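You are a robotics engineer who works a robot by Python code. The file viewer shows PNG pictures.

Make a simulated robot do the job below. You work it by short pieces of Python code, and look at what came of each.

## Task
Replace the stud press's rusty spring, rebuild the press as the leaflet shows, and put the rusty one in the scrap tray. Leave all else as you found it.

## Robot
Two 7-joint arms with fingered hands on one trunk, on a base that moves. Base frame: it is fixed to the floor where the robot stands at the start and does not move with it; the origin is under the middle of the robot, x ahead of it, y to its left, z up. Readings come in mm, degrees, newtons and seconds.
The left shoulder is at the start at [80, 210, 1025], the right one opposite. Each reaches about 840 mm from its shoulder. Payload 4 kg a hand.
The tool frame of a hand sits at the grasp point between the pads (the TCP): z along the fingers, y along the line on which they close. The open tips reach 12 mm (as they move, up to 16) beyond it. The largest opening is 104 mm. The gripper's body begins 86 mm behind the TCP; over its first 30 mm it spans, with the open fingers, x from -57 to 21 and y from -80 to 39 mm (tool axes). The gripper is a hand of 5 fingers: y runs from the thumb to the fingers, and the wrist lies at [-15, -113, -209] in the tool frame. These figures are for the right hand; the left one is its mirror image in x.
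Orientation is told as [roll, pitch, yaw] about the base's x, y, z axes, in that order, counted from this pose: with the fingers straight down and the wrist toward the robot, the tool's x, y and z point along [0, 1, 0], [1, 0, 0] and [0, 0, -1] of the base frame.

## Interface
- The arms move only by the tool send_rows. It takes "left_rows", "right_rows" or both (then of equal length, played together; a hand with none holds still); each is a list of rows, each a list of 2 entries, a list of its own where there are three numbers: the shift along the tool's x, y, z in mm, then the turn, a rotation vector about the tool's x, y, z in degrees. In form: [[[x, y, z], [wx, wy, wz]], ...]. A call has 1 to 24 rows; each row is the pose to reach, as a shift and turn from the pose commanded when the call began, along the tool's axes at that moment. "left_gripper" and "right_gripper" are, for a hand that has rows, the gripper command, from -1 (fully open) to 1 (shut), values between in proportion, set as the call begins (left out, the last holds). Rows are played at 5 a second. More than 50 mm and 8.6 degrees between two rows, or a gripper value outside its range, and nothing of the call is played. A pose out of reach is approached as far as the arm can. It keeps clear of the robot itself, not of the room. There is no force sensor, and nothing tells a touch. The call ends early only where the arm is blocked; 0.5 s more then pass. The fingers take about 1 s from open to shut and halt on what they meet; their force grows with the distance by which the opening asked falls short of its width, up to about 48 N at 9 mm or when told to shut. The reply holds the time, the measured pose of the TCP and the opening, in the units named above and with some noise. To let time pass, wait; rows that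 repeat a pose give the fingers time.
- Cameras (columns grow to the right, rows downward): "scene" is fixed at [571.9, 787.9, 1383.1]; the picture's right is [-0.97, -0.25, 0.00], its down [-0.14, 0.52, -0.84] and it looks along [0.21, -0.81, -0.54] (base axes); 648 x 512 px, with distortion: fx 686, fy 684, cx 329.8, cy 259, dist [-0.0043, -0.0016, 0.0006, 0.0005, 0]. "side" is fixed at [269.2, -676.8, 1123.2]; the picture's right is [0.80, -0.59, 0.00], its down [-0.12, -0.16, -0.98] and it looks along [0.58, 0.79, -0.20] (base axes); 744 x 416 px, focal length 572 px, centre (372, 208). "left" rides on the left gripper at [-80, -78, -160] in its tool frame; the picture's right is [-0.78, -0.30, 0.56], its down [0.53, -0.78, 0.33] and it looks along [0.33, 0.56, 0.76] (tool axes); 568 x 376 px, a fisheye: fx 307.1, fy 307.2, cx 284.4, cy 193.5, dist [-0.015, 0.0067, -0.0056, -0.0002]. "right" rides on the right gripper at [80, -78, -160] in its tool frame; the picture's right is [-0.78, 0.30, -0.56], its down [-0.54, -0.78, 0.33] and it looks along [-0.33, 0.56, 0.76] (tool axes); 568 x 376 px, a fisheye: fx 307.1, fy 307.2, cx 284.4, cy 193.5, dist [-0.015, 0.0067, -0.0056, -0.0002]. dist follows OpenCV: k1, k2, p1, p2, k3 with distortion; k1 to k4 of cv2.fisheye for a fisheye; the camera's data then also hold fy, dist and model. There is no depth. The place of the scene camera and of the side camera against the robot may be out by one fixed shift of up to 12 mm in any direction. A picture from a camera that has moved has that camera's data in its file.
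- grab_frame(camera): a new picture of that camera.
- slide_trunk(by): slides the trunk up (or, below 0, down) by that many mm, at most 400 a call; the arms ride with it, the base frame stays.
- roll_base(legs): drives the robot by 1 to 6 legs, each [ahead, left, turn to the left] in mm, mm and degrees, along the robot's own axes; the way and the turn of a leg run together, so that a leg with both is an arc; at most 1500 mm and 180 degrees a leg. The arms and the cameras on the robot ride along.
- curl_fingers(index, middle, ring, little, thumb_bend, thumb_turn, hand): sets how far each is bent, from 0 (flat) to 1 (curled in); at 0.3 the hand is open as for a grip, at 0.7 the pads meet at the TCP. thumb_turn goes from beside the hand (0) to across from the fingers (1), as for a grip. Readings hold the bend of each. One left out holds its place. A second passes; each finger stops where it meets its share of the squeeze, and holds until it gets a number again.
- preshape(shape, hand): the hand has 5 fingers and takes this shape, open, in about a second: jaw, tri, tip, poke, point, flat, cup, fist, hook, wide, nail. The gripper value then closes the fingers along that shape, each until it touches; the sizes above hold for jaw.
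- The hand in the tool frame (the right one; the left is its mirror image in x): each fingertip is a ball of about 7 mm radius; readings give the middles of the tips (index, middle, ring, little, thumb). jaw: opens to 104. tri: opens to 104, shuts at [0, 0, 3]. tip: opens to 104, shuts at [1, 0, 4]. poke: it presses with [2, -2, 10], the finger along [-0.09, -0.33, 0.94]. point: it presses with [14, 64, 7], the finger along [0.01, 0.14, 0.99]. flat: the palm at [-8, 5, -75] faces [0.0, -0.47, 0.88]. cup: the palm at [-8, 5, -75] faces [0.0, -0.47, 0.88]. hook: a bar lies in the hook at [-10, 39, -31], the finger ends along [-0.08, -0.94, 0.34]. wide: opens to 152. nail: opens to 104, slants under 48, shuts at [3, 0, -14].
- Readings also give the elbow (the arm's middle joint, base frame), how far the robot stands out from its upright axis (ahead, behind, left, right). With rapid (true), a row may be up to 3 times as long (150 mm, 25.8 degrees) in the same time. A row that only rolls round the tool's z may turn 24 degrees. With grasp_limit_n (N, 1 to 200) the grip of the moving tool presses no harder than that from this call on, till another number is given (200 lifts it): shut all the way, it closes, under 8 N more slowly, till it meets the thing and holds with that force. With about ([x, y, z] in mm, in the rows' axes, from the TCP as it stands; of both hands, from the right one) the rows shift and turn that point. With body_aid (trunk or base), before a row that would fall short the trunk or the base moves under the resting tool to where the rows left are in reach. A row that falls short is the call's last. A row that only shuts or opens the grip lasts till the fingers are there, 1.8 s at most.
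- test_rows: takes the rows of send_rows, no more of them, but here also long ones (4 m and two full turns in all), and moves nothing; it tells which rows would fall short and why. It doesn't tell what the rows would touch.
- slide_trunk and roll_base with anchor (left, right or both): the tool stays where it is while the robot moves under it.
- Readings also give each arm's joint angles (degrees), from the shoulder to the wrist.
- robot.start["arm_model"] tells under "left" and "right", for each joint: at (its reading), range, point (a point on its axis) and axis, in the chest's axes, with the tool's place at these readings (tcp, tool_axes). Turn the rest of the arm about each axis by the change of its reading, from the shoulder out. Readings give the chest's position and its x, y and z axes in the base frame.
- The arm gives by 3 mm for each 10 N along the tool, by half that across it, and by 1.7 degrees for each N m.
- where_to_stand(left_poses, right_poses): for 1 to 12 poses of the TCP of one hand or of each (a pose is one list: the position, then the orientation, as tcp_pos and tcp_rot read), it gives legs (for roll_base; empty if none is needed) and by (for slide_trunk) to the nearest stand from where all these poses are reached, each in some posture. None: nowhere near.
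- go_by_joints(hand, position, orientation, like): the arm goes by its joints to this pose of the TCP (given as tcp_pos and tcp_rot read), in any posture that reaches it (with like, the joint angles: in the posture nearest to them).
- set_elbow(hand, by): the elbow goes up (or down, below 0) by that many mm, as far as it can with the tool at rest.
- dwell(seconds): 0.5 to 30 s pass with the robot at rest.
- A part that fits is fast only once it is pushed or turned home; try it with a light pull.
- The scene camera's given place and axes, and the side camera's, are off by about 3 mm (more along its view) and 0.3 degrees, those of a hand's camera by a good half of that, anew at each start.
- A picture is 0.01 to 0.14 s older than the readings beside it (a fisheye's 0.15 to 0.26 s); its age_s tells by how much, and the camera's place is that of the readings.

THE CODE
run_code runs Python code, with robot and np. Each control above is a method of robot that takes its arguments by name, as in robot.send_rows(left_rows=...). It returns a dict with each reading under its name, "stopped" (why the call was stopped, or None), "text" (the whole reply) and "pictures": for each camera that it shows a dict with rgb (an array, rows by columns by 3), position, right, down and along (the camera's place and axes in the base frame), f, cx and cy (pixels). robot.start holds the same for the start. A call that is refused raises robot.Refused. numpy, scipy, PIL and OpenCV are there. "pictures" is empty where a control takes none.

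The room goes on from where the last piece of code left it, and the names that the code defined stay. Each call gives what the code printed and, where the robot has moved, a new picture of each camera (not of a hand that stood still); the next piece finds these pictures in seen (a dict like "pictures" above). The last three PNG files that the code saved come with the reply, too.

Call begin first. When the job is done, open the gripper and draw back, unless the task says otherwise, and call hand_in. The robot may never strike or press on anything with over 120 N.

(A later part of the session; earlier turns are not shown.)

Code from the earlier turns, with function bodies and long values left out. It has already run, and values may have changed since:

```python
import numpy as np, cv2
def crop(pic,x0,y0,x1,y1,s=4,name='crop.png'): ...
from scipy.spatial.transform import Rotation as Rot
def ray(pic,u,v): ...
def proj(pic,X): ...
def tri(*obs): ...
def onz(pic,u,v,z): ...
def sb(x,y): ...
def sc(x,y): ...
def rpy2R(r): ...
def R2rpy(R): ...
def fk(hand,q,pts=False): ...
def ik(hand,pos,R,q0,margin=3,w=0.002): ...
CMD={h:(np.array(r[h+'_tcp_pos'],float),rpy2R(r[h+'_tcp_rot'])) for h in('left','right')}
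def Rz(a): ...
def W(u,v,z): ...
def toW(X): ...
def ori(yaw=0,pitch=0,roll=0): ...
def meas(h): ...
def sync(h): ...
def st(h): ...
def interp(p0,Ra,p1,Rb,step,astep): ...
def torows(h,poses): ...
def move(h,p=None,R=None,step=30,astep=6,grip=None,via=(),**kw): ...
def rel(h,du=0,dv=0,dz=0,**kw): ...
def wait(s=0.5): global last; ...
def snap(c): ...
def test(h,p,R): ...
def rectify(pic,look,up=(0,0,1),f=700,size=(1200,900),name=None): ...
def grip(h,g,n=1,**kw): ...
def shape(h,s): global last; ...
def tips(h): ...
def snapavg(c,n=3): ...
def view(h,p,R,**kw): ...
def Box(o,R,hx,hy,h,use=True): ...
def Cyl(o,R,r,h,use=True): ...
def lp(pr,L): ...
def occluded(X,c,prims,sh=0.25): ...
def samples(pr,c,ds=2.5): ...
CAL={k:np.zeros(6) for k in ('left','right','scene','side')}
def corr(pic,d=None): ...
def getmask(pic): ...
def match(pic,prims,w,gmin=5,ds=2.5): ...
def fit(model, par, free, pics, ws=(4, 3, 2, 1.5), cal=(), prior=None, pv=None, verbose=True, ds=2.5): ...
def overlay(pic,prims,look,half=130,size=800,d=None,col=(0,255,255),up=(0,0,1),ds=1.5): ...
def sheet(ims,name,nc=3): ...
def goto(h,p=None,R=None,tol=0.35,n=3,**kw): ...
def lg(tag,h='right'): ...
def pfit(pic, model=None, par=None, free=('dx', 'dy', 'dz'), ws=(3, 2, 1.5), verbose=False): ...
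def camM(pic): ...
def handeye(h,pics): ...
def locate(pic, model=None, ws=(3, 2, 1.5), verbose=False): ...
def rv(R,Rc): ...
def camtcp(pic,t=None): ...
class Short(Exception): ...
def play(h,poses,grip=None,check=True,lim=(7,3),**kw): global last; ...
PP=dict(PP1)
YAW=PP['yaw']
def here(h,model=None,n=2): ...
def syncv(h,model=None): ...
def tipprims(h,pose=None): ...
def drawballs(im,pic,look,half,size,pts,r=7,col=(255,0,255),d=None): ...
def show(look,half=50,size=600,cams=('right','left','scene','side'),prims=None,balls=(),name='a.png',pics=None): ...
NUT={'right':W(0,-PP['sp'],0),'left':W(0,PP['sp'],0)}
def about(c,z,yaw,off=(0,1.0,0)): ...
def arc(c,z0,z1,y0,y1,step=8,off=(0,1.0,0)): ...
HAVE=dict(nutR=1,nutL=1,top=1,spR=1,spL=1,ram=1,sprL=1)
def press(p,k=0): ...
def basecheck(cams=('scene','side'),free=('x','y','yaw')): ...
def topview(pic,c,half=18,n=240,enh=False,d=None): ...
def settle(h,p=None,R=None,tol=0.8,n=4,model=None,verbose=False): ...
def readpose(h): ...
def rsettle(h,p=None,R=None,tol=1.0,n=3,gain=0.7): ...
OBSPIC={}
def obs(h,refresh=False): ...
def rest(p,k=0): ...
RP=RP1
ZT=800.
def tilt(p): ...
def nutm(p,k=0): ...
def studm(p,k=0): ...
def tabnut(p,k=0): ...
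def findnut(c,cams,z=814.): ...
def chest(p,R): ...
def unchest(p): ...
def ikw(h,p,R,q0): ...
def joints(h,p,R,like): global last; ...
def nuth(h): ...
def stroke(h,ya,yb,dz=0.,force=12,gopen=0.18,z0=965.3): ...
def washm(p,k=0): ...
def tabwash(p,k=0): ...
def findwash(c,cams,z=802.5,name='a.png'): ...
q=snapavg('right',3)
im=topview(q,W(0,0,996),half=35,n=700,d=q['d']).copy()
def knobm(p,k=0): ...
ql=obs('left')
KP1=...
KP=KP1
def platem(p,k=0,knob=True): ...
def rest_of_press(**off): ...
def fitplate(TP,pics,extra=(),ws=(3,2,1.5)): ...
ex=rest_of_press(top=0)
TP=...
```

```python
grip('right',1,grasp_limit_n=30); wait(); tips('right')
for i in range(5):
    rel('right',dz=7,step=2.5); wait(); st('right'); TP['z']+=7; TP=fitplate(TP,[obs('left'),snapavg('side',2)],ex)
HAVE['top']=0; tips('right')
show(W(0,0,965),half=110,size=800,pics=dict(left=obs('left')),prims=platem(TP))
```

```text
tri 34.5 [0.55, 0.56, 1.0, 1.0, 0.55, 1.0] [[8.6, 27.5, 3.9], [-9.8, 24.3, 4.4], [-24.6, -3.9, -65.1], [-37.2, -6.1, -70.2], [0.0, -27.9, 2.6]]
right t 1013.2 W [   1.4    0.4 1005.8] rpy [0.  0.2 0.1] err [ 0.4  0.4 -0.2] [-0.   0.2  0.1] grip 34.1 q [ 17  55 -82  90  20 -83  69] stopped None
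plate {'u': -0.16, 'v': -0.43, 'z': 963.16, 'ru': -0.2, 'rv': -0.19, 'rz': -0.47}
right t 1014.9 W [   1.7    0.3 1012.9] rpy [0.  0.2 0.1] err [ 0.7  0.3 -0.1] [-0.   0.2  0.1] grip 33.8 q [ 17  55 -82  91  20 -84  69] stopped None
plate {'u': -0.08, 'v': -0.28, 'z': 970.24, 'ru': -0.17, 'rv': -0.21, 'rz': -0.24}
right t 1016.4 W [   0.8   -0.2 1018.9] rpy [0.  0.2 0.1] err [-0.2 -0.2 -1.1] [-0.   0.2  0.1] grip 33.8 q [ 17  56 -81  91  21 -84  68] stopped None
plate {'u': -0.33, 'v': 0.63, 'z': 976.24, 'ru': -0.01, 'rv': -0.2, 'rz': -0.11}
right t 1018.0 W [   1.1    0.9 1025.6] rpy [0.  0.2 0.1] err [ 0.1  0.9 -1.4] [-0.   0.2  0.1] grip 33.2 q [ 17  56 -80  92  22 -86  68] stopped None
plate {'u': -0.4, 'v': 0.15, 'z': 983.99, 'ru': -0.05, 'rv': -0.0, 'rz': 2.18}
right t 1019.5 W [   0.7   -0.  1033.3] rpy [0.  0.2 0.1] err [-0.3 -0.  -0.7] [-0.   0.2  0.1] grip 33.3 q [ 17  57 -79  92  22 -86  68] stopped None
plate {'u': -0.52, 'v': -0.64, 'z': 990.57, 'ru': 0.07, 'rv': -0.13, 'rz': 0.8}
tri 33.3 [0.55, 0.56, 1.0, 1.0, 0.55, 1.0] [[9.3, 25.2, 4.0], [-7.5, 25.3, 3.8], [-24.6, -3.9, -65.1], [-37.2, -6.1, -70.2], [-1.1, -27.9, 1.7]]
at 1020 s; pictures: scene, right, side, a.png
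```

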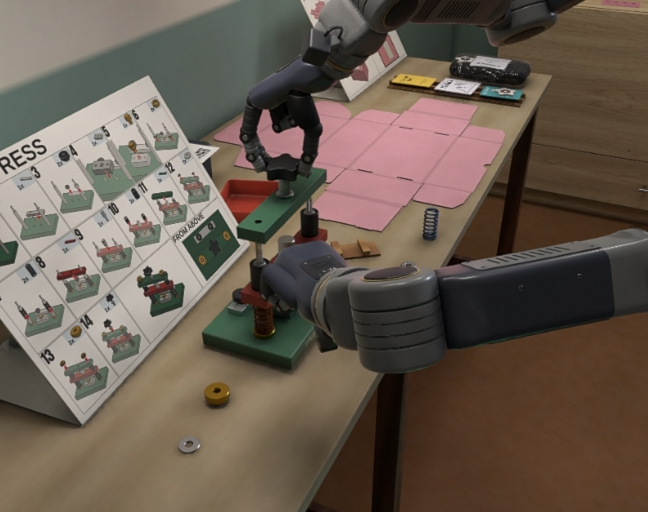

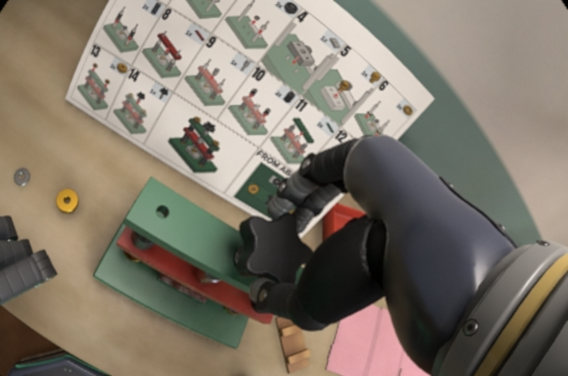

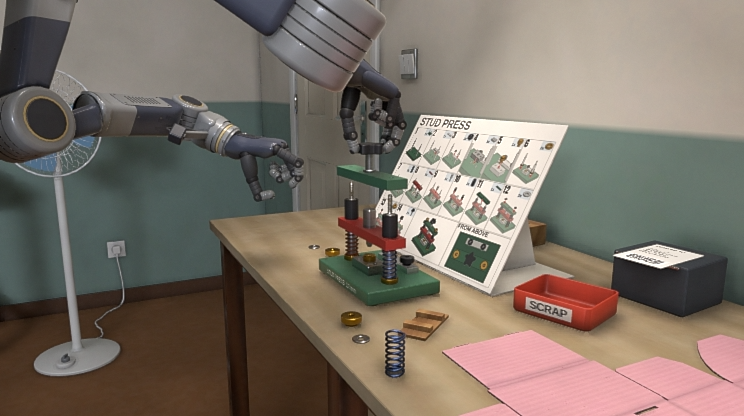

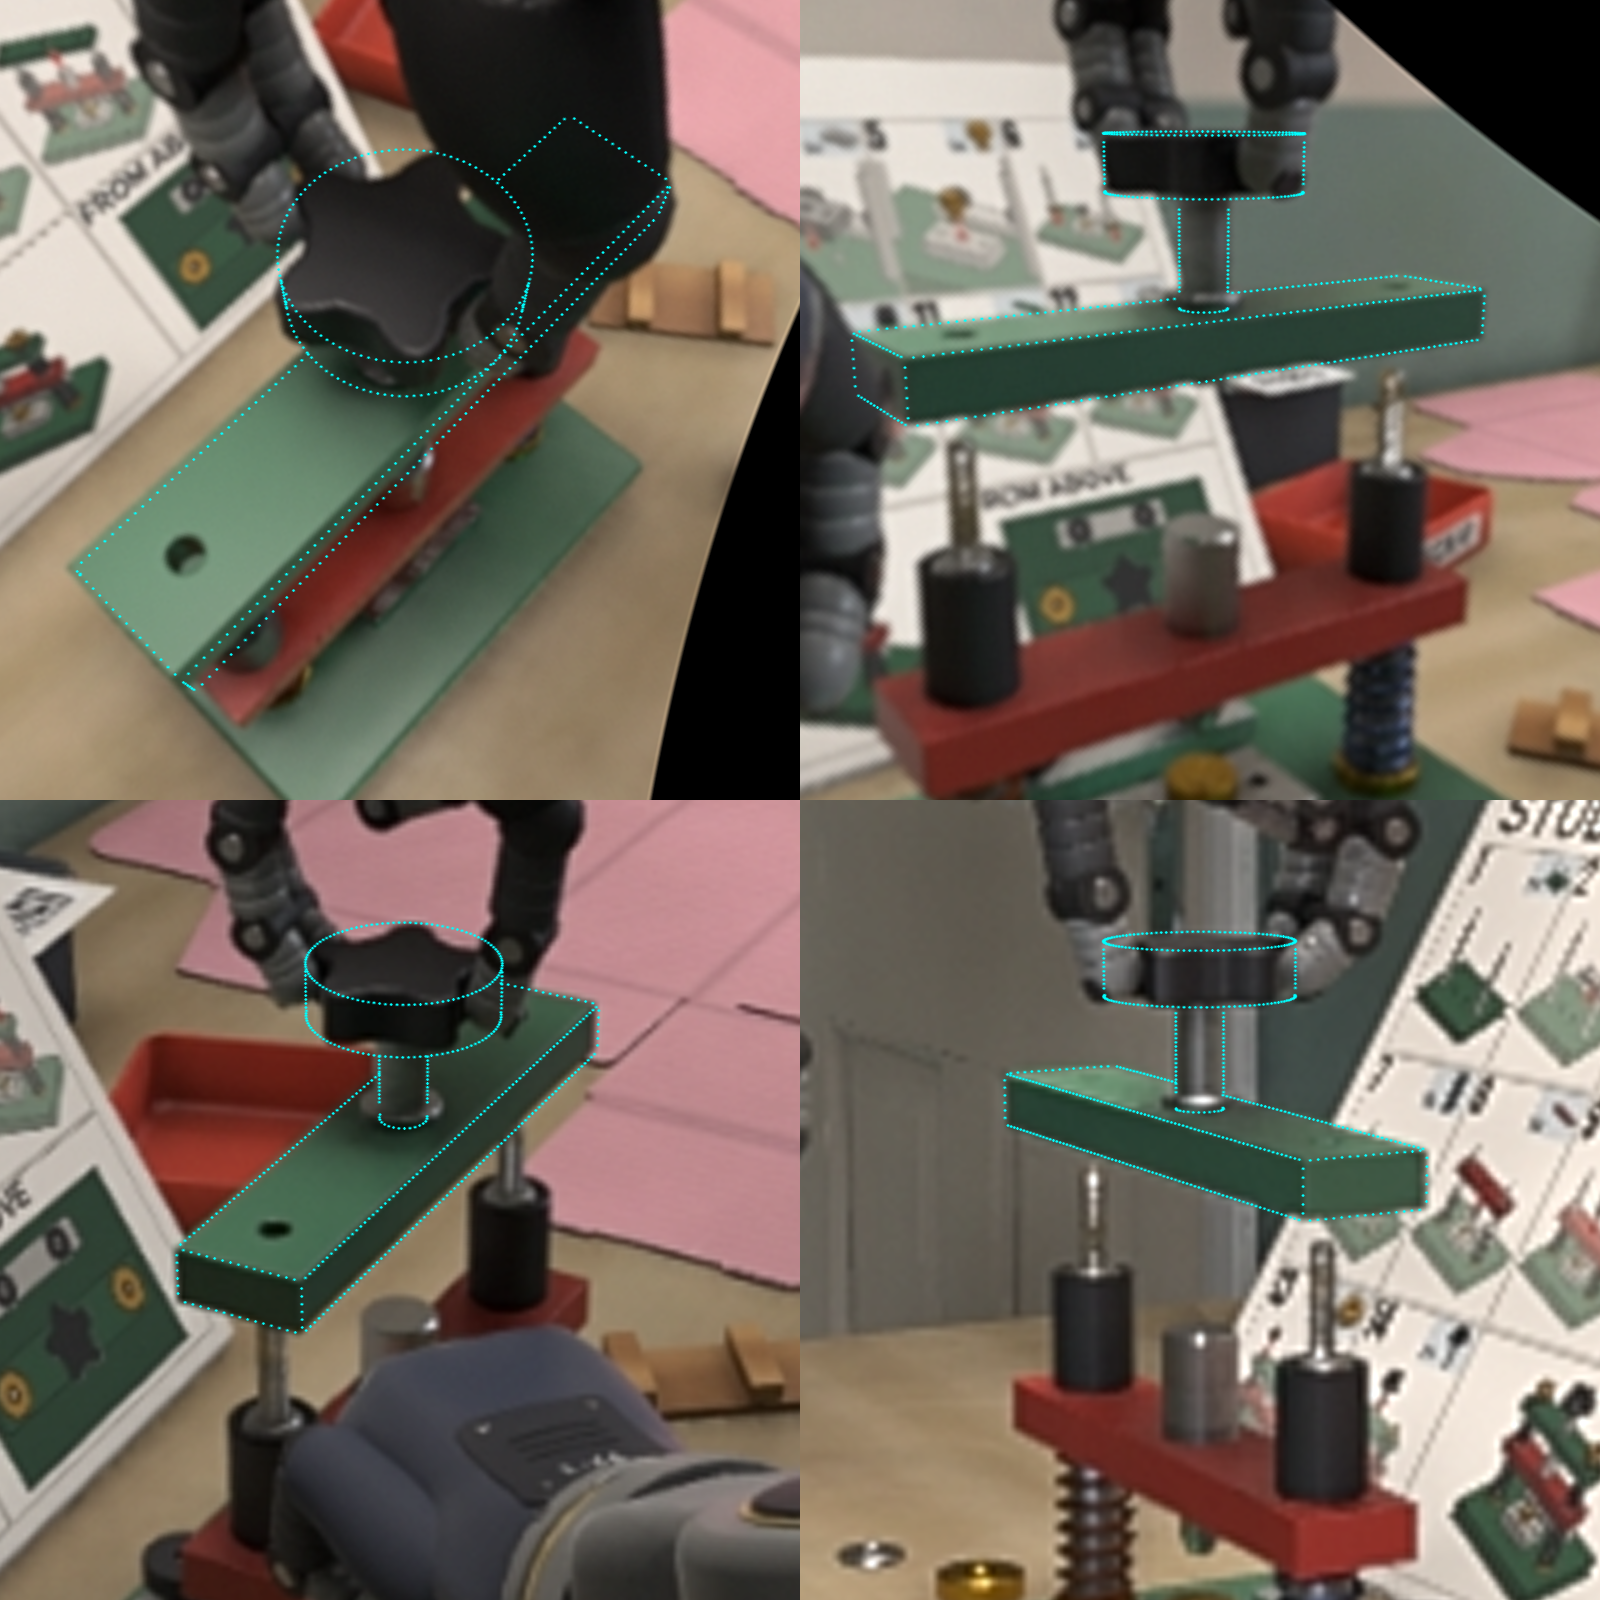

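```python
def inhand(h,p):
    m,R=readpose(h); return R.T@(W(p['u'],p['v'],p['z'])-m),R.T@tilt(p)
def predict(h,ih,pose=None):
    m,R=pose or readpose(h); c=toW(m+R@ih[0]); r_=Rot.from_matrix(Rz(YAW).T@R@ih[1]).as_rotvec(degrees=True)
    return dict(u=c[0],v=c[1],z=c[2],ru=r_[0],rv=r_[1],rz=r_[2])
def handfor(ih,c,Robj):
    R=Robj@ih[1].T; return np.array(c)-R@ih[0],R
IH=inhand('right',TP); print(IH[0])
Rrest=Rz(YAW+RP['a']-90)
pt,Rt=handfor(IH,W(RP['u'],RP['v'],812+15.2),Rrest)
print(toW(pt),R2rpy(Rz(-YAW)@Rt)); print(test('right',pt,Rt))
rel('right',dz=10,step=5)
move('right',np.r_[pt[:2],1043],step=12)
move('right',None,Rt,astep=3); st('right')
move('right',pt+[0,0,60],step=12); print(rsettle('right')); tips('right')
move('right',pt+[0,0,12],step=8); print(rsettle('right')); st('right')
TPr=predict('right',IH); pics=[obs('left'),snapavg('side',2),snapavg('right',2)]
TPr=fitplate(TPr,pics,[(a,o,R,s,False) for a,o,R,s,u in rest(RP)]+rest_of_press())
show(W(RP['u'],RP['v'],830),half=110,size=700,pics=dict(left=obs('left')),prims=platem(TPr)+rest(RP))
```

```text
[-0.66 -2.13 42.62]
[ -10.05 -193.93  869.8 ] [ -0.07   0.33 -54.79]
every row is in reach
right fingertips at the last pose, as now bent (base frame): [[790.0, -141.0, 865.0], [774.0, -147.0, 865.0], [746.0, -129.0, 935.0], [735.0, -132.0, 940.0], [757.0, -97.0, 867.0]]
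right t 1028.6 W [  -9.3 -194.4 1040.9] rpy [ -0.3   0.1 -54.9] err [ 0.8 -0.4 -2.1] [-0.3  0.1 -0.1] grip 32.5 q [  32   51  -74   96   12 -114   94] stopped None
[0.18 0.34 0.83]
tri 32.8 [0.55, 0.56, 1.0, 1.0, 0.55, 1.0] [[8.2, 27.4, 4.0], [-9.5, 25.3, 4.3], [-24.6, -3.9, -65.1], [-37.2, -6.1, -70.2], [-0.1, -27.8, 2.5]]
[ 0.19 -0.63 -0.13]
right t 1037.5 W [  -9.5 -194.9  881.6] rpy [ -0.5   0.6 -55.1] err [ 0.6 -1.  -0.2] [-0.   0.5 -0.3] grip 32.8 q [ 35  38 -85  78   2 -91 101] stopped None
plate {'u': -11.48, 'v': -193.34, 'z': 839.31, 'ru': -0.07, 'rv': 1.44, 'rz': -54.97}
at 1037 s; pictures: scene, right, side, a.png
```

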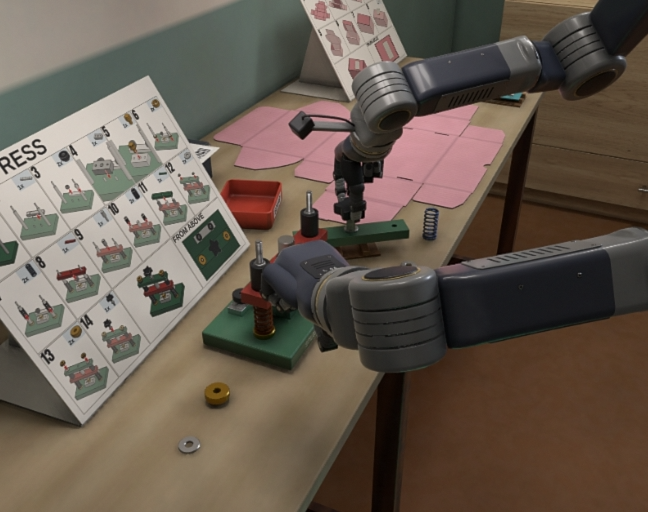

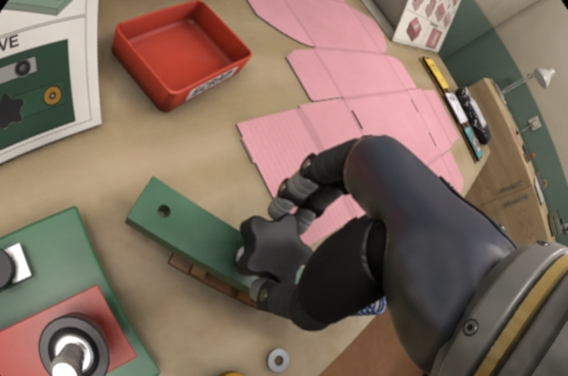

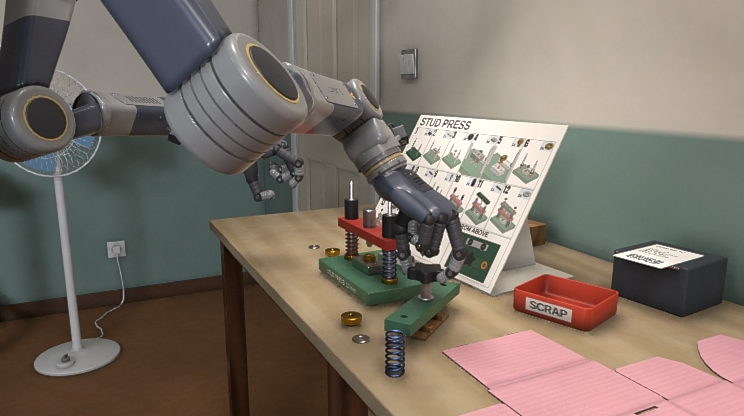

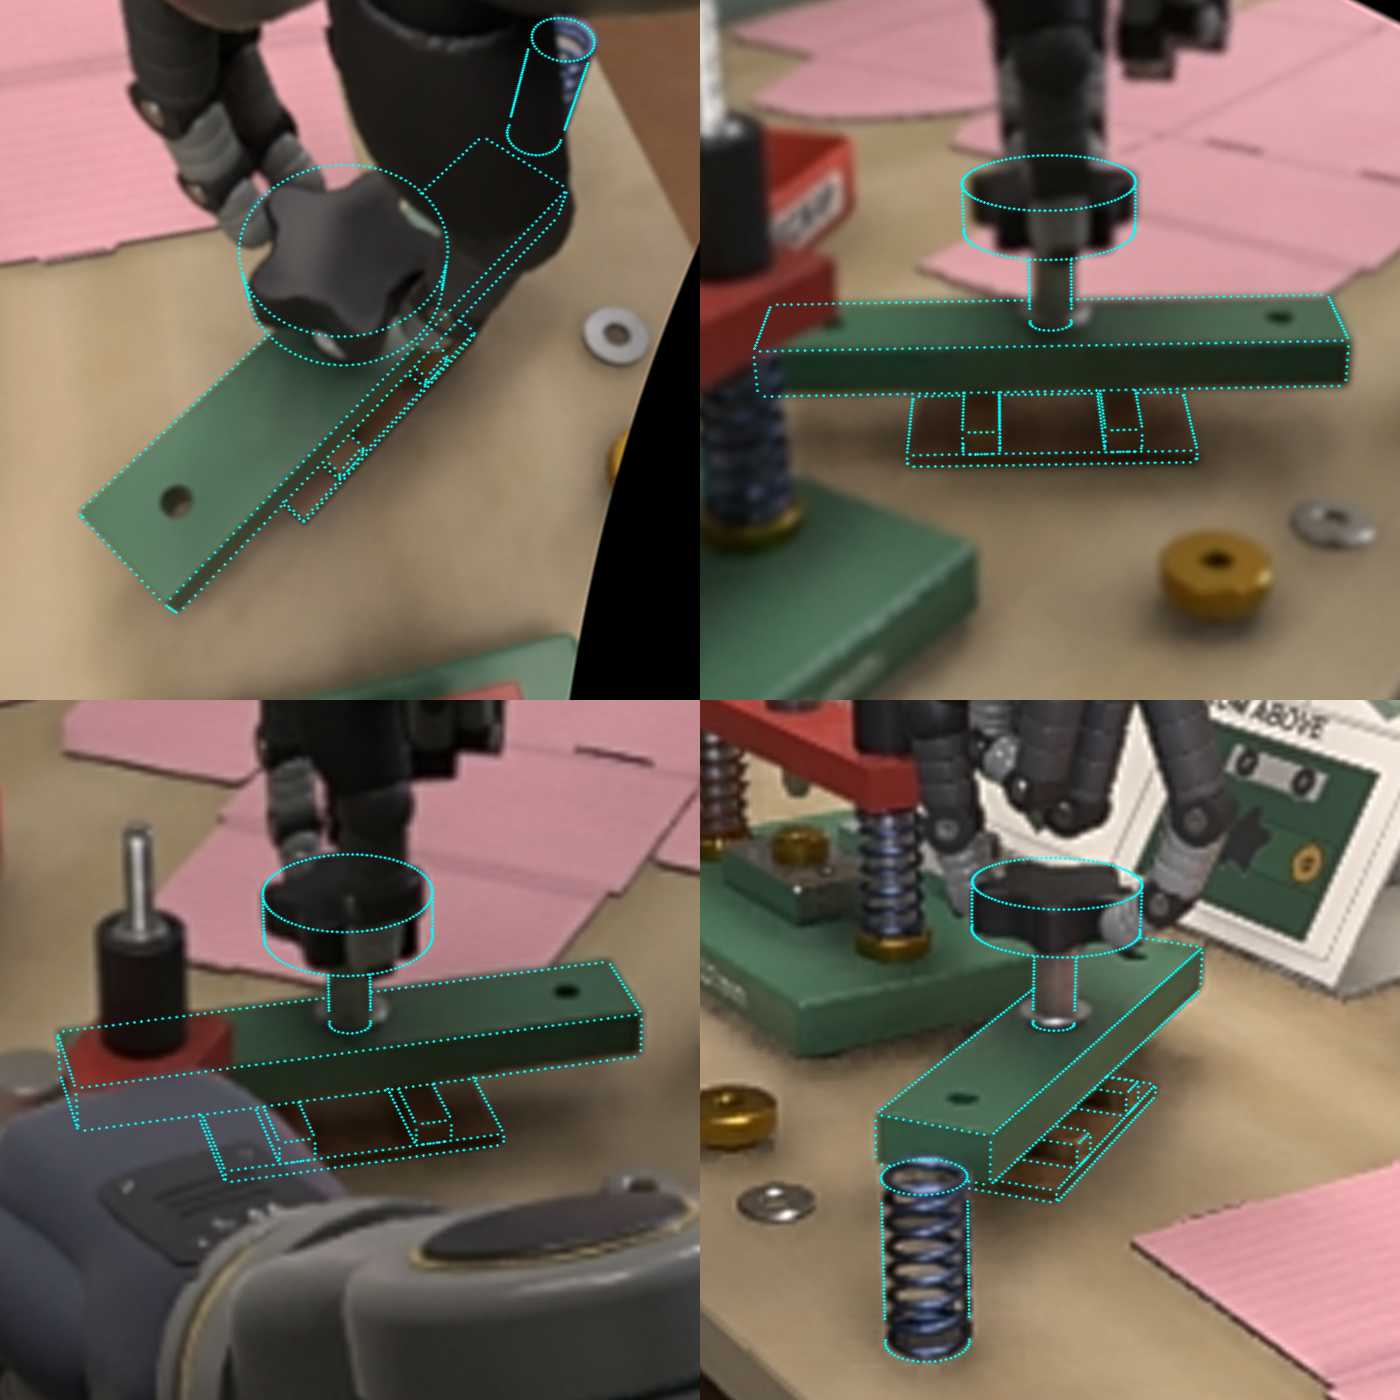

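```python
move('right',pt+[0,0,2],step=3); move('right',pt+[0,0,-2],step=1.3); wait(); st('right')
TPr=predict('right',IH); TPr=fitplate(TPr,[obs('left'),snapavg('side',2),snapavg('scene',2)],rest_of_press())
grip('right',-0.2); wait(); st('right')
TPr=fitplate(TPr,[obs('left'),snapavg('side',2),snapavg('scene',2)],rest_of_press())
rel('right',dz=30,step=8); rel('right',dz=120,step=25); wait()
TPr=fitplate(TPr,[obs('left'),snapavg('side',2),snapavg('scene',2),snapavg('right',2)],rest_of_press())
show(W(RP['u'],RP['v'],830),half=110,size=700,pics=dict(left=obs('left')),prims=platem(TPr))
```

```text
right t 1040.4 W [ -10.5 -194.9  870.3] rpy [ -0.5   0.5 -55.1] err [-0.5 -0.9  2.5] [-0.1  0.4 -0.3] grip 33.0 q [ 35  38 -86  76   2 -89 102] stopped None
plate {'u': -11.09, 'v': -193.98, 'z': 828.08, 'ru': -0.13, 'rv': 0.05, 'rz': -52.65}
right t 1042.4 W [ -10.5 -194.5  868.9] rpy [ -0.4   0.3 -55. ] err [-0.4 -0.5  1.1] [-0.2  0.2 -0.2] grip 62.2 q [ 34  38 -86  76   2 -89 102] stopped None
plate {'u': -11.13, 'v': -193.7, 'z': 827.87, 'ru': -0.27, 'rv': -0.28, 'rz': -52.96}
plate {'u': -10.91, 'v': -193.88, 'z': 827.98, 'ru': -0.16, 'rv': -0.24, 'rz': -53.16}
at 1046 s; pictures: scene, right, side, a.png
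```

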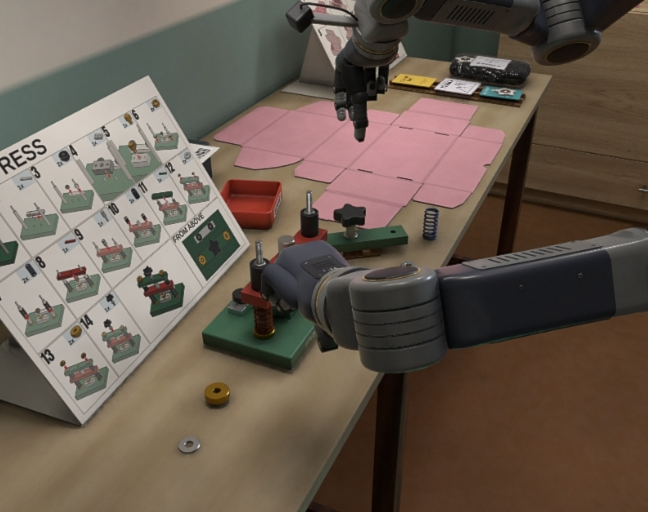

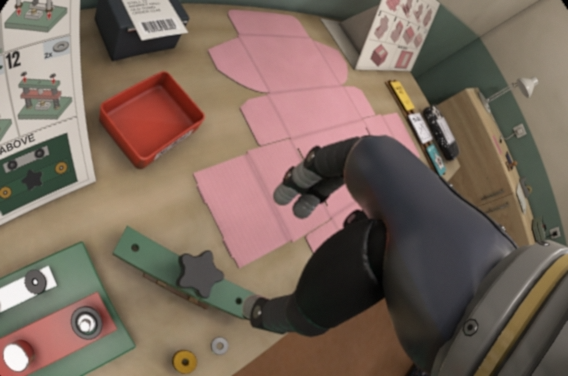

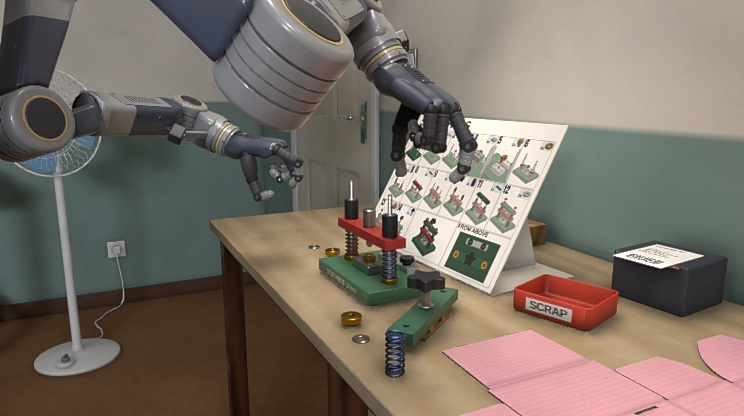

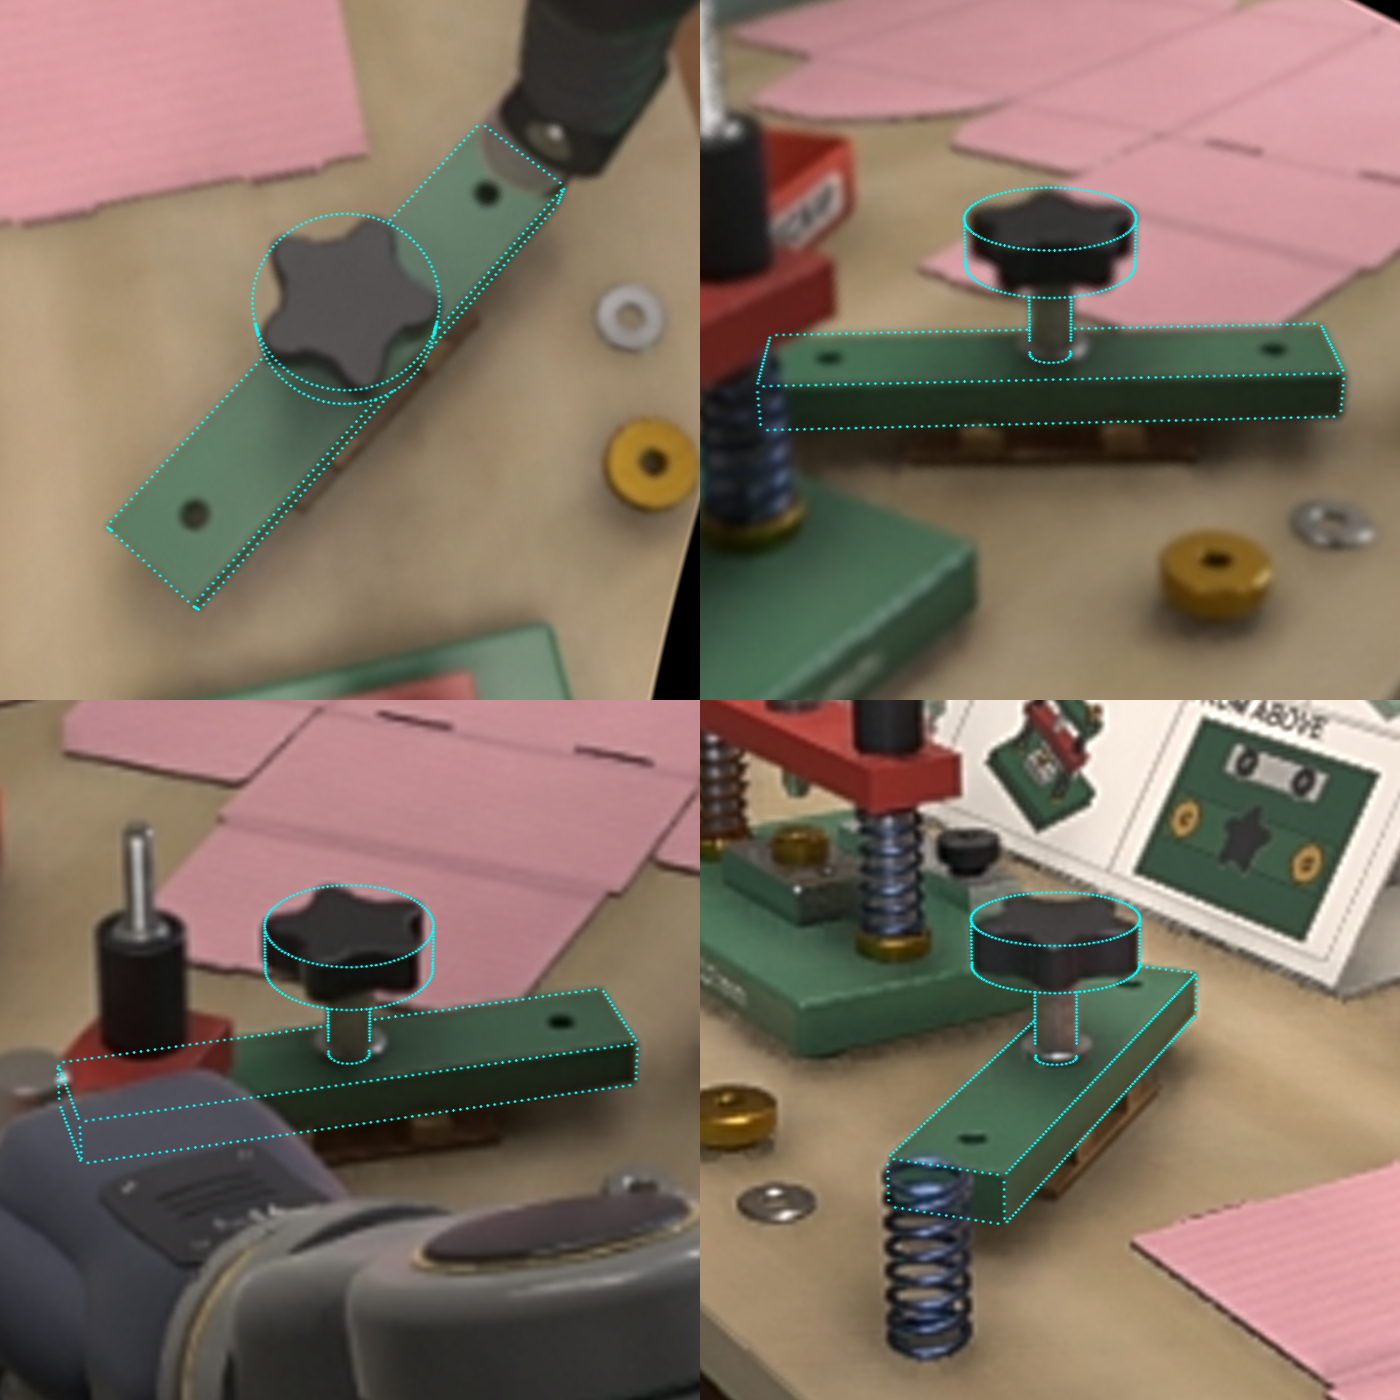

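```python
move('right',about(NUT['right'],1020,0)[0],ori(0),step=25); grip('right',0.22); print(rsettle('right'))
move('right',about(NUT['right'],960,0)[0],step=12); print(rsettle('right'))
move('right',about(NUT['right'],928.5,0)[0],step=8); print(rsettle('right',tol=0.7,n=4)); st('right')
grip('right',1,grasp_limit_n=10); wait(); tips('right')
def cylm(p,r,hh,ri=None):
    R=tilt(p); top=W(p['u'],p['v'],p['z']); out=[Cyl(top-R[:,2]*hh,R,r,hh)]
    if ri: out.append(('h',top-R[:,2],R,np.array([ri,ri,1.]),True))
    return out
def fitcyl(p,pics,r,hh,ri=None,extra=(),ws=(3,2,1.5),free=('u','v','z','ru','rv'),tag='cyl'):
    p,_,_=fit(lambda p,k:cylm(p,r,hh,ri)+list(extra),p,list(free),pics,ws=ws,verbose=False,ds=1.5,prior=dict(ru=4,rv=4))
    print(tag,{k:round(float(v),2) for k,v in p.items()}); return p
def nomask(q): q['polys']=[]; return q
SP=dict(u=0.,v=-70.,z=934.9,ru=0.,rv=0.)
SP=fitcyl(SP,[obs('left'),snapavg('side',2),snapavg('scene',2)],12,37,extra=rest_of_press(spR=0))
rel('right',dz=10,step=2.5); wait(); SP['z']+=10; st('right')
SP=fitcyl(SP,[obs('left'),snapavg('side',2),snapavg('scene',2)],12,37,extra=rest_of_press(spR=0))
assert SP['z']>942
rel('right',dz=68,step=5); wait(); SP['z']+=68; st('right'); HAVE['spR']=0
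SP=fitcyl(SP,[obs('left'),snapavg('side',2),snapavg('scene',2),nomask(snapavg('right',2))],12,37)
IHS=inhand('right',SP); print(IHS[0])
show(W(0,-70,960),half=70,size=700,pics=dict(left=obs('left')),prims=cylm(SP,12,37))
```

```text
[ 0.1  -0.52 -0.14]
[ 0.39 -0.18  0.  ]
[0.41 0.19 0.34]
right t 1056.6 W [  0.1 -69.8 928.3] rpy [-0.1  0.  -0.1] err [ 1.1  0.4 -0.2] [-0.1  0.  -0.1] grip 39.5 q [ 34  46 -93  89  13 -69  64] stopped None
tri 17.4 [0.63, 0.64, 0.98, 1.0, 0.63, 1.0] [[9.1, 17.0, 3.5], [-8.8, 13.4, 4.9], [-25.5, -6.8, -60.1], [-36.1, -7.4, -67.9], [-0.3, -18.8, 2.8]]
cyl {'u': 1.09, 'v': -70.1, 'z': 935.78, 'ru': 1.12, 'rv': 2.15}
right t 1060.0 W [ -0.6 -71.  938.2] rpy [-0.1 -0.1 -0.1] err [ 0.4 -0.8 -0.3] [-0.1 -0.1 -0.1] grip 17.1 q [ 35  46 -92  90  13 -70  64] stopped None
cyl {'u': 0.21, 'v': -69.35, 'z': 946.03, 'ru': -0.99, 'rv': 0.94}
right t 1063.7 W [  -0.3  -69.5 1007.4] rpy [-0.1  0.  -0.1] err [0.7 0.7 0.9] [-0.1  0.  -0.1] grip 15.3 q [ 33  53 -86  98  20 -80  62] stopped None
cyl {'u': -1.12, 'v': -68.05, 'z': 1013.72, 'ru': -0.83, 'rv': -1.24}
[ 1.25 -0.52 -6.07]
at 1064 s; pictures: scene, right, side, a.png
```

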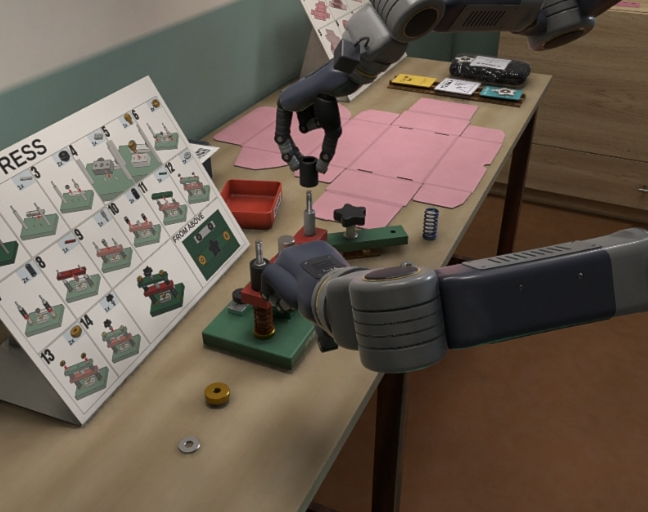

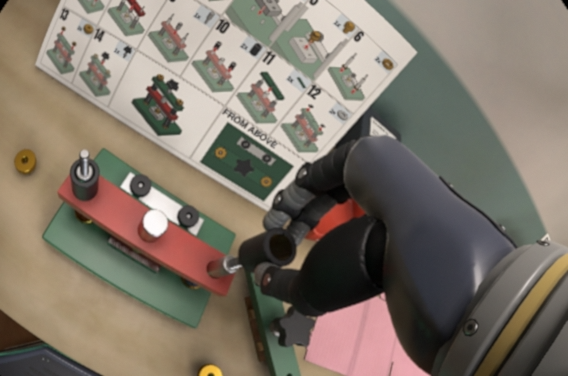

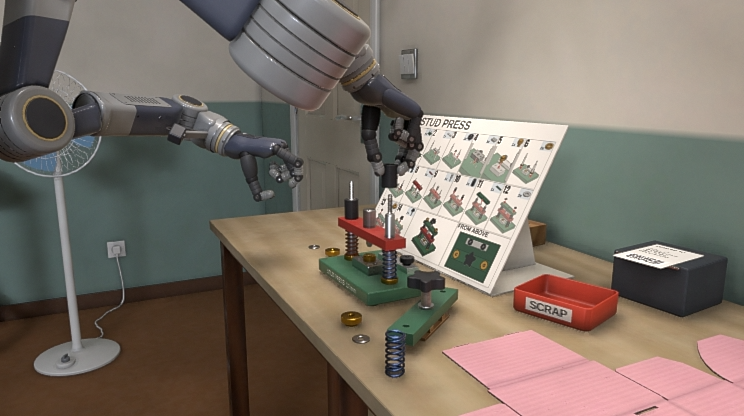

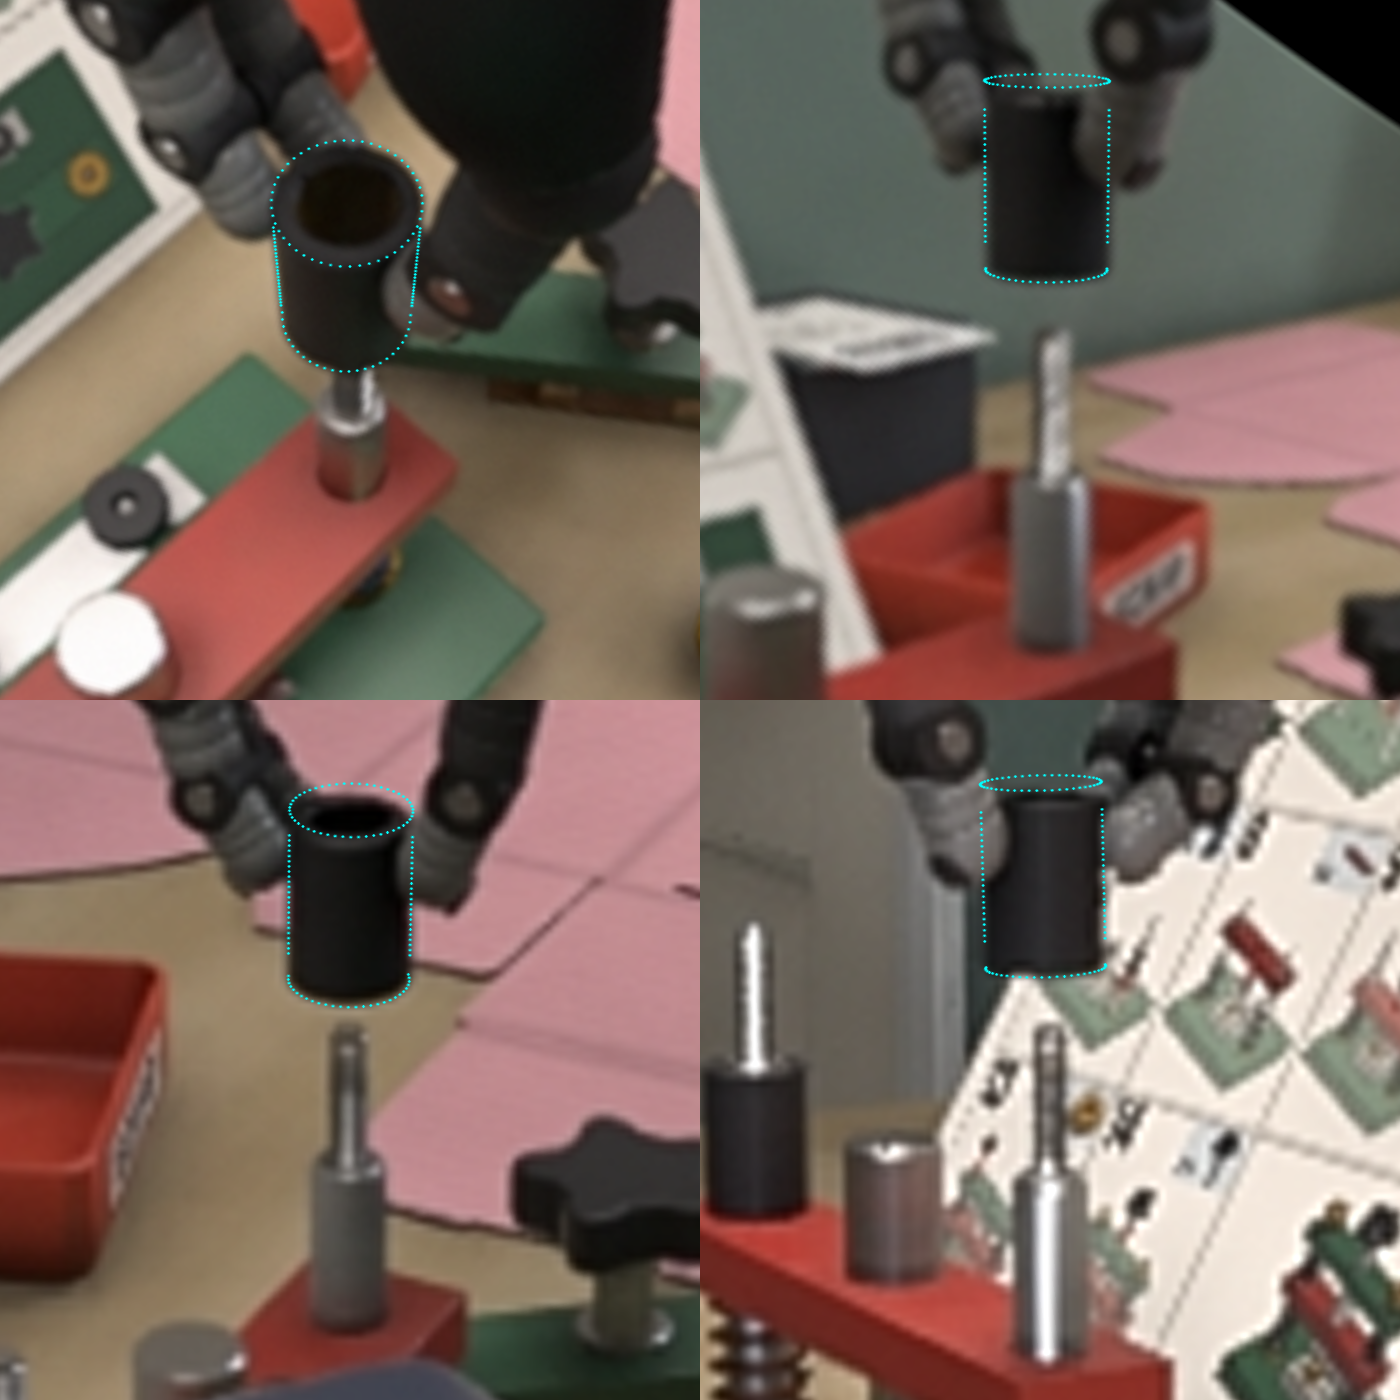

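```python
pics=[obs('left'),snapavg('side',2),snapavg('scene',2),nomask(snapavg('right',2))]
def postm(p,k=0):
    R=Rz(YAW); return [Cyl(W(p['pu'],p['pv'],PP['zr']),R,p['pr'],p['ps']-PP['zr']),Cyl(W(p['pu'],p['pv'],p['ps']),R,p['sr'],p['st']-p['ps'])]
g=dict(SP,z=SP['z']-1.5,hh=35.5,r=12.,ri=8.,pu=0.,pv=-70.,pr=7.,ps=934.,sr=3.7,st=964.)
g,_,_=fit(lambda p,k:cylm(p,p['r'],p['hh'],p['ri'])+postm(p),g,list(g),pics,ws=(2.5,2,1.5),ds=1.5,prior=dict(r=.5,ri=1,hh=2,pr=1,sr=1))
HS=g['hh']; IHS=inhand('right',g); print(IHS[0],HS); tips('right')
SPPOS={'right':W(-108,-62,ZT)}
def setdown(h,ih,c,ztop,yaw,up=12,zsafe=None,gopen=0.2,over=0.6):
    R=ori(yaw); p=np.r_[c[:2],ztop]-R@ih[0]
    move(h,np.r_[p[:2],zsafe or CMD[h][0][2]],R,step=15,astep=4)
    move(h,p+[0,0,up],step=15); print(rsettle(h)); tips(h)
    move(h,p+[0,0,-over],step=2.5); wait(); st(h)
    grip(h,gopen); wait()
setdown('right',IHS,SPPOS['right'],ZT+HS,0)
rel('right',dz=25,step=6); rel('right',dz=35,step=15); wait()
S1=fitcyl(dict(u=-108.,v=-62.,z=ZT+HS,ru=0,rv=0),[obs('left'),snapavg('side',2),snapavg('right',2)],12,HS,8,free=('u','v','z'))
SPPOS['right']=W(S1['u'],S1['v'],ZT)
show(W(-108,-62,820),half=45,size=600,pics=dict(left=obs('left')),prims=cylm(S1,12,HS,8),cams=('right','left','side'))
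```

```text
rms [(283, 0.32), (298, 0.25), (300, 0.2), (249, 0.35)]
{'u': -0.56, 'v': -68.67, 'z': 1011.66, 'ru': 0.16, 'rv': -0.14, 'hh': 34.83, 'r': 12.09, 'ri': 8.1, 'pu': 0.25, 'pv': -69.77, 'pr': 7.76, 'ps': 934.33, 'sr': 3.58, 'st': 964.28}
[ 0.64  0.04 -4.  ] 34.83416698533106
tri 15.3 [0.63, 0.64, 1.0, 1.0, 0.64, 1.0] [[8.7, 16.5, 4.1], [-8.8, 13.4, 4.9], [-25.5, -3.4, -64.8], [-37.7, -5.3, -70.7], [0.4, -18.0, 3.1]]
[-0.33  0.25 -0.18]
tri 16.5 [0.63, 0.64, 1.0, 1.0, 0.64, 1.0] [[8.4, 16.1, 4.6], [-8.8, 13.4, 4.9], [-25.5, -3.4, -64.8], [-37.7, -5.3, -70.7], [-0.3, -17.1, 3.4]]
right t 1073.2 W [-107.2  -62.4  830.8] rpy [-0.2  0.4 -0. ] err [0.9 0.2 0.6] [-0.2  0.4 -0. ] grip 16.5 q [  47   36 -119   90   -6  -64   83] stopped None
cyl {'u': -107.79, 'v': -62.06, 'z': 835.37, 'ru': 0.0, 'rv': 0.0}
at 1078 s; pictures: scene, right, side, a.png
```

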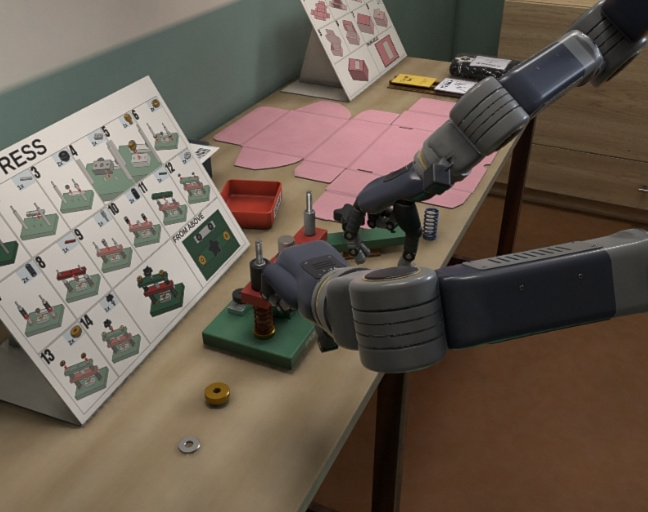

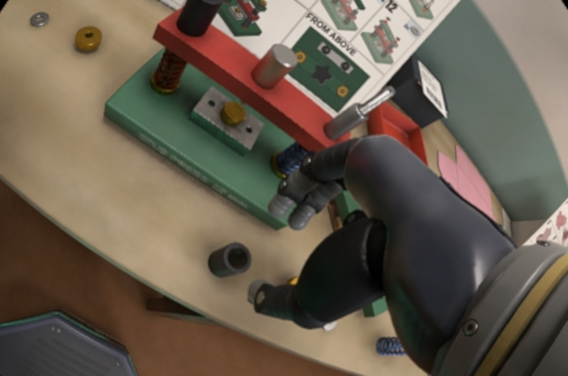

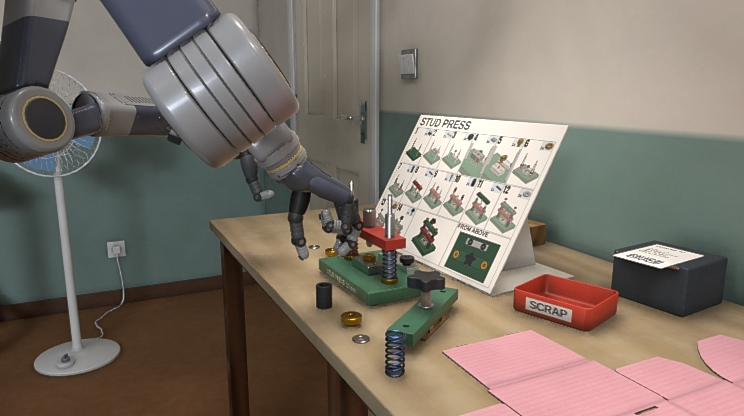

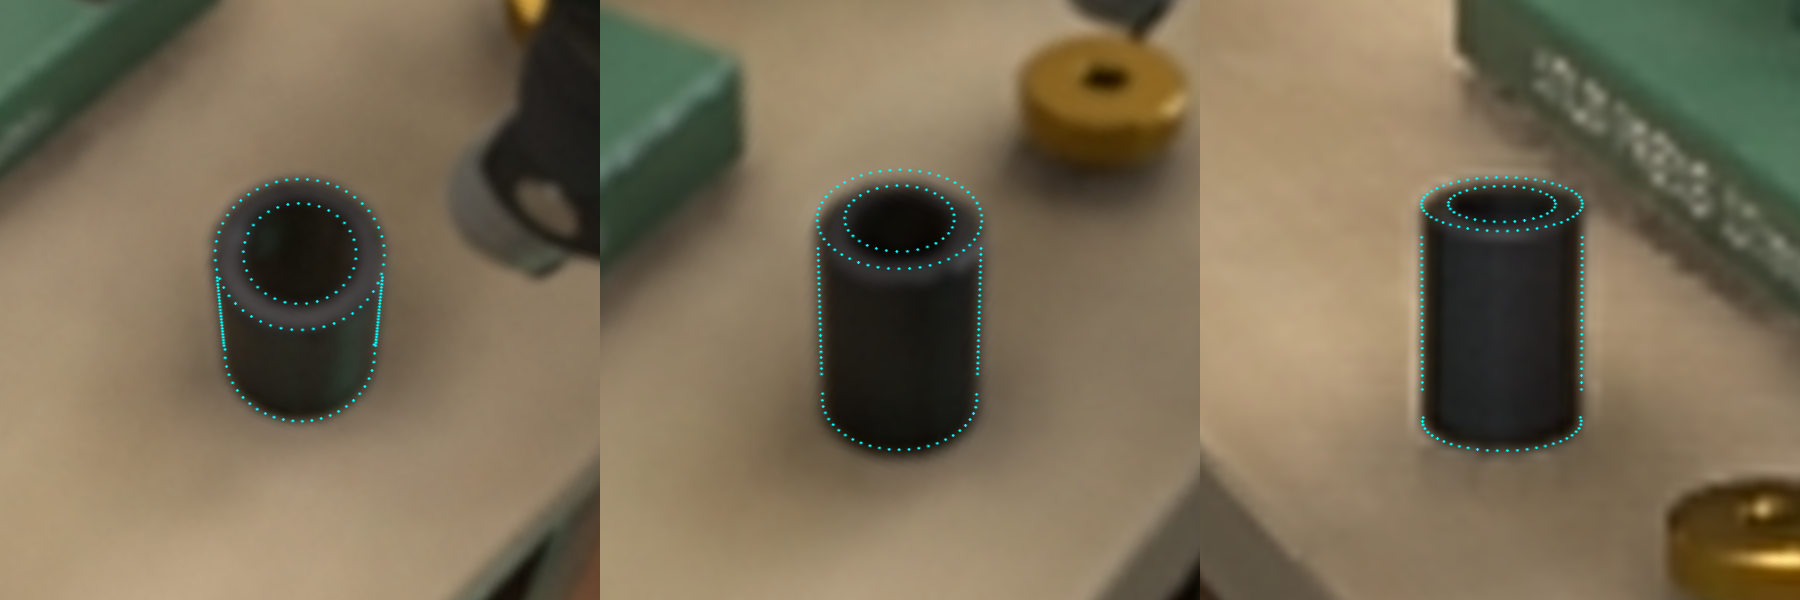

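```python
move('right',W(-105,-120,950),ori(10,-5)); move('right',W(-95,-140,940),ori(40,-27)); st('right')
move('left',W(-70,150,1010),ori(-10,-10)); shape('left','tri'); grip('left',0.22)
move('left',about(NUT['left'],1010,0)[0],ori(0),step=25); print(rsettle('left')); st('left')
move('left',about(NUT['left'],960,0)[0],step=12); print(rsettle('left'))
move('left',about(NUT['left'],927.5,0)[0],step=8); print(rsettle('left',tol=0.7,n=4)); st('left')
qo=obs('right',True); print(OBSPIC['right']['d']-CAL['right'])
grip('left',1,grasp_limit_n=7); wait(); tips('left')
SP=dict(u=0.,v=70.,z=933.,ru=0.,rv=0.)
SP=fitcyl(SP,[obs('right'),snapavg('scene',2)],12,HS,extra=rest_of_press(spL=0))
rel('left',dz=10,step=2.5); wait(); SP['z']+=10; st('left')
SP=fitcyl(SP,[obs('right'),snapavg('scene',2)],12,HS,extra=rest_of_press(spL=0))
assert SP['z']>940
rel('left',dz=68,step=5); wait(); SP['z']+=68; st('left'); HAVE['spL']=0
SP=fitcyl(SP,[obs('right'),snapavg('scene',2),nomask(snapavg('left',2))],12,HS,8)
IHS=inhand('left',SP); print(IHS[0])
show(W(0,70,970),half=70,size=600,pics=dict(right=obs('right')),prims=cylm(SP,12,HS,8),cams=('right','left','scene'))
```

```text
right t 1080.9 W [ -94.1 -141.1  941.9] rpy [  0.3 -26.5  39.6] err [ 0.9 -1.1  1.9] [-0.1  0.6 -0.3] grip 42.2 q [  88   57 -133  103  -24   -1   67] stopped None
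[-1.74  0.3  -0.15]
left t 1089.4 W [  -2.7   71.  1009.5] rpy [-0.1  0.1  0.4] err [-1.7  0.8 -0.5] [-0.1  0.1  0.4] grip 41.2 q [106 -50 -97  97 -40 -65 -18] stopped None
[ 0.59 -1.1  -0.  ]
[ 0.21  1.07 -0.57]
left t 1098.2 W [ -0.8  71.  927.2] rpy [ 0.3 -0.1 -0.2] err [ 0.2  0.8 -0.3] [ 0.3 -0.1 -0.2] grip 41.2 q [104 -42 -91  88 -34 -53 -15] stopped None
[ 0.21 -0.02 -1.24  0.1   0.05  0.07]
tri 17.8 [0.63, 0.64, 1.0, 1.0, 0.63, 1.0] [[-8.7, 16.8, 4.1], [8.5, 14.9, 4.3], [25.4, -6.4, -62.6], [35.2, -8.1, -68.8], [-0.3, -16.9, 3.0]]
cyl {'u': 0.24, 'v': 70.42, 'z': 933.6, 'ru': -0.16, 'rv': 0.6}
left t 1102.1 W [ -0.8  71.1 937.4] rpy [ 0.4 -0.2 -0.1] err [ 0.2  0.9 -0.1] [ 0.4 -0.2 -0.1] grip 17.8 q [104 -43 -92  89 -34 -54 -16] stopped None
cyl {'u': 1.31, 'v': 71.62, 'z': 943.17, 'ru': -1.9, 'rv': 1.93}
left t 1105.7 W [  -0.6   71.8 1003.8] rpy [ 0.2 -0.2 -0.1] err [ 0.4  1.6 -1.7] [ 0.2 -0.2 -0.1] grip 18.0 q [106 -50 -97  97 -39 -64 -19] stopped None
cyl {'u': 1.92, 'v': 72.34, 'z': 1011.19, 'ru': -3.97, 'rv': 4.88}
[ 0.72  2.68 -8.01]
at 1106 s; pictures: scene, right, left, side, a.png
```

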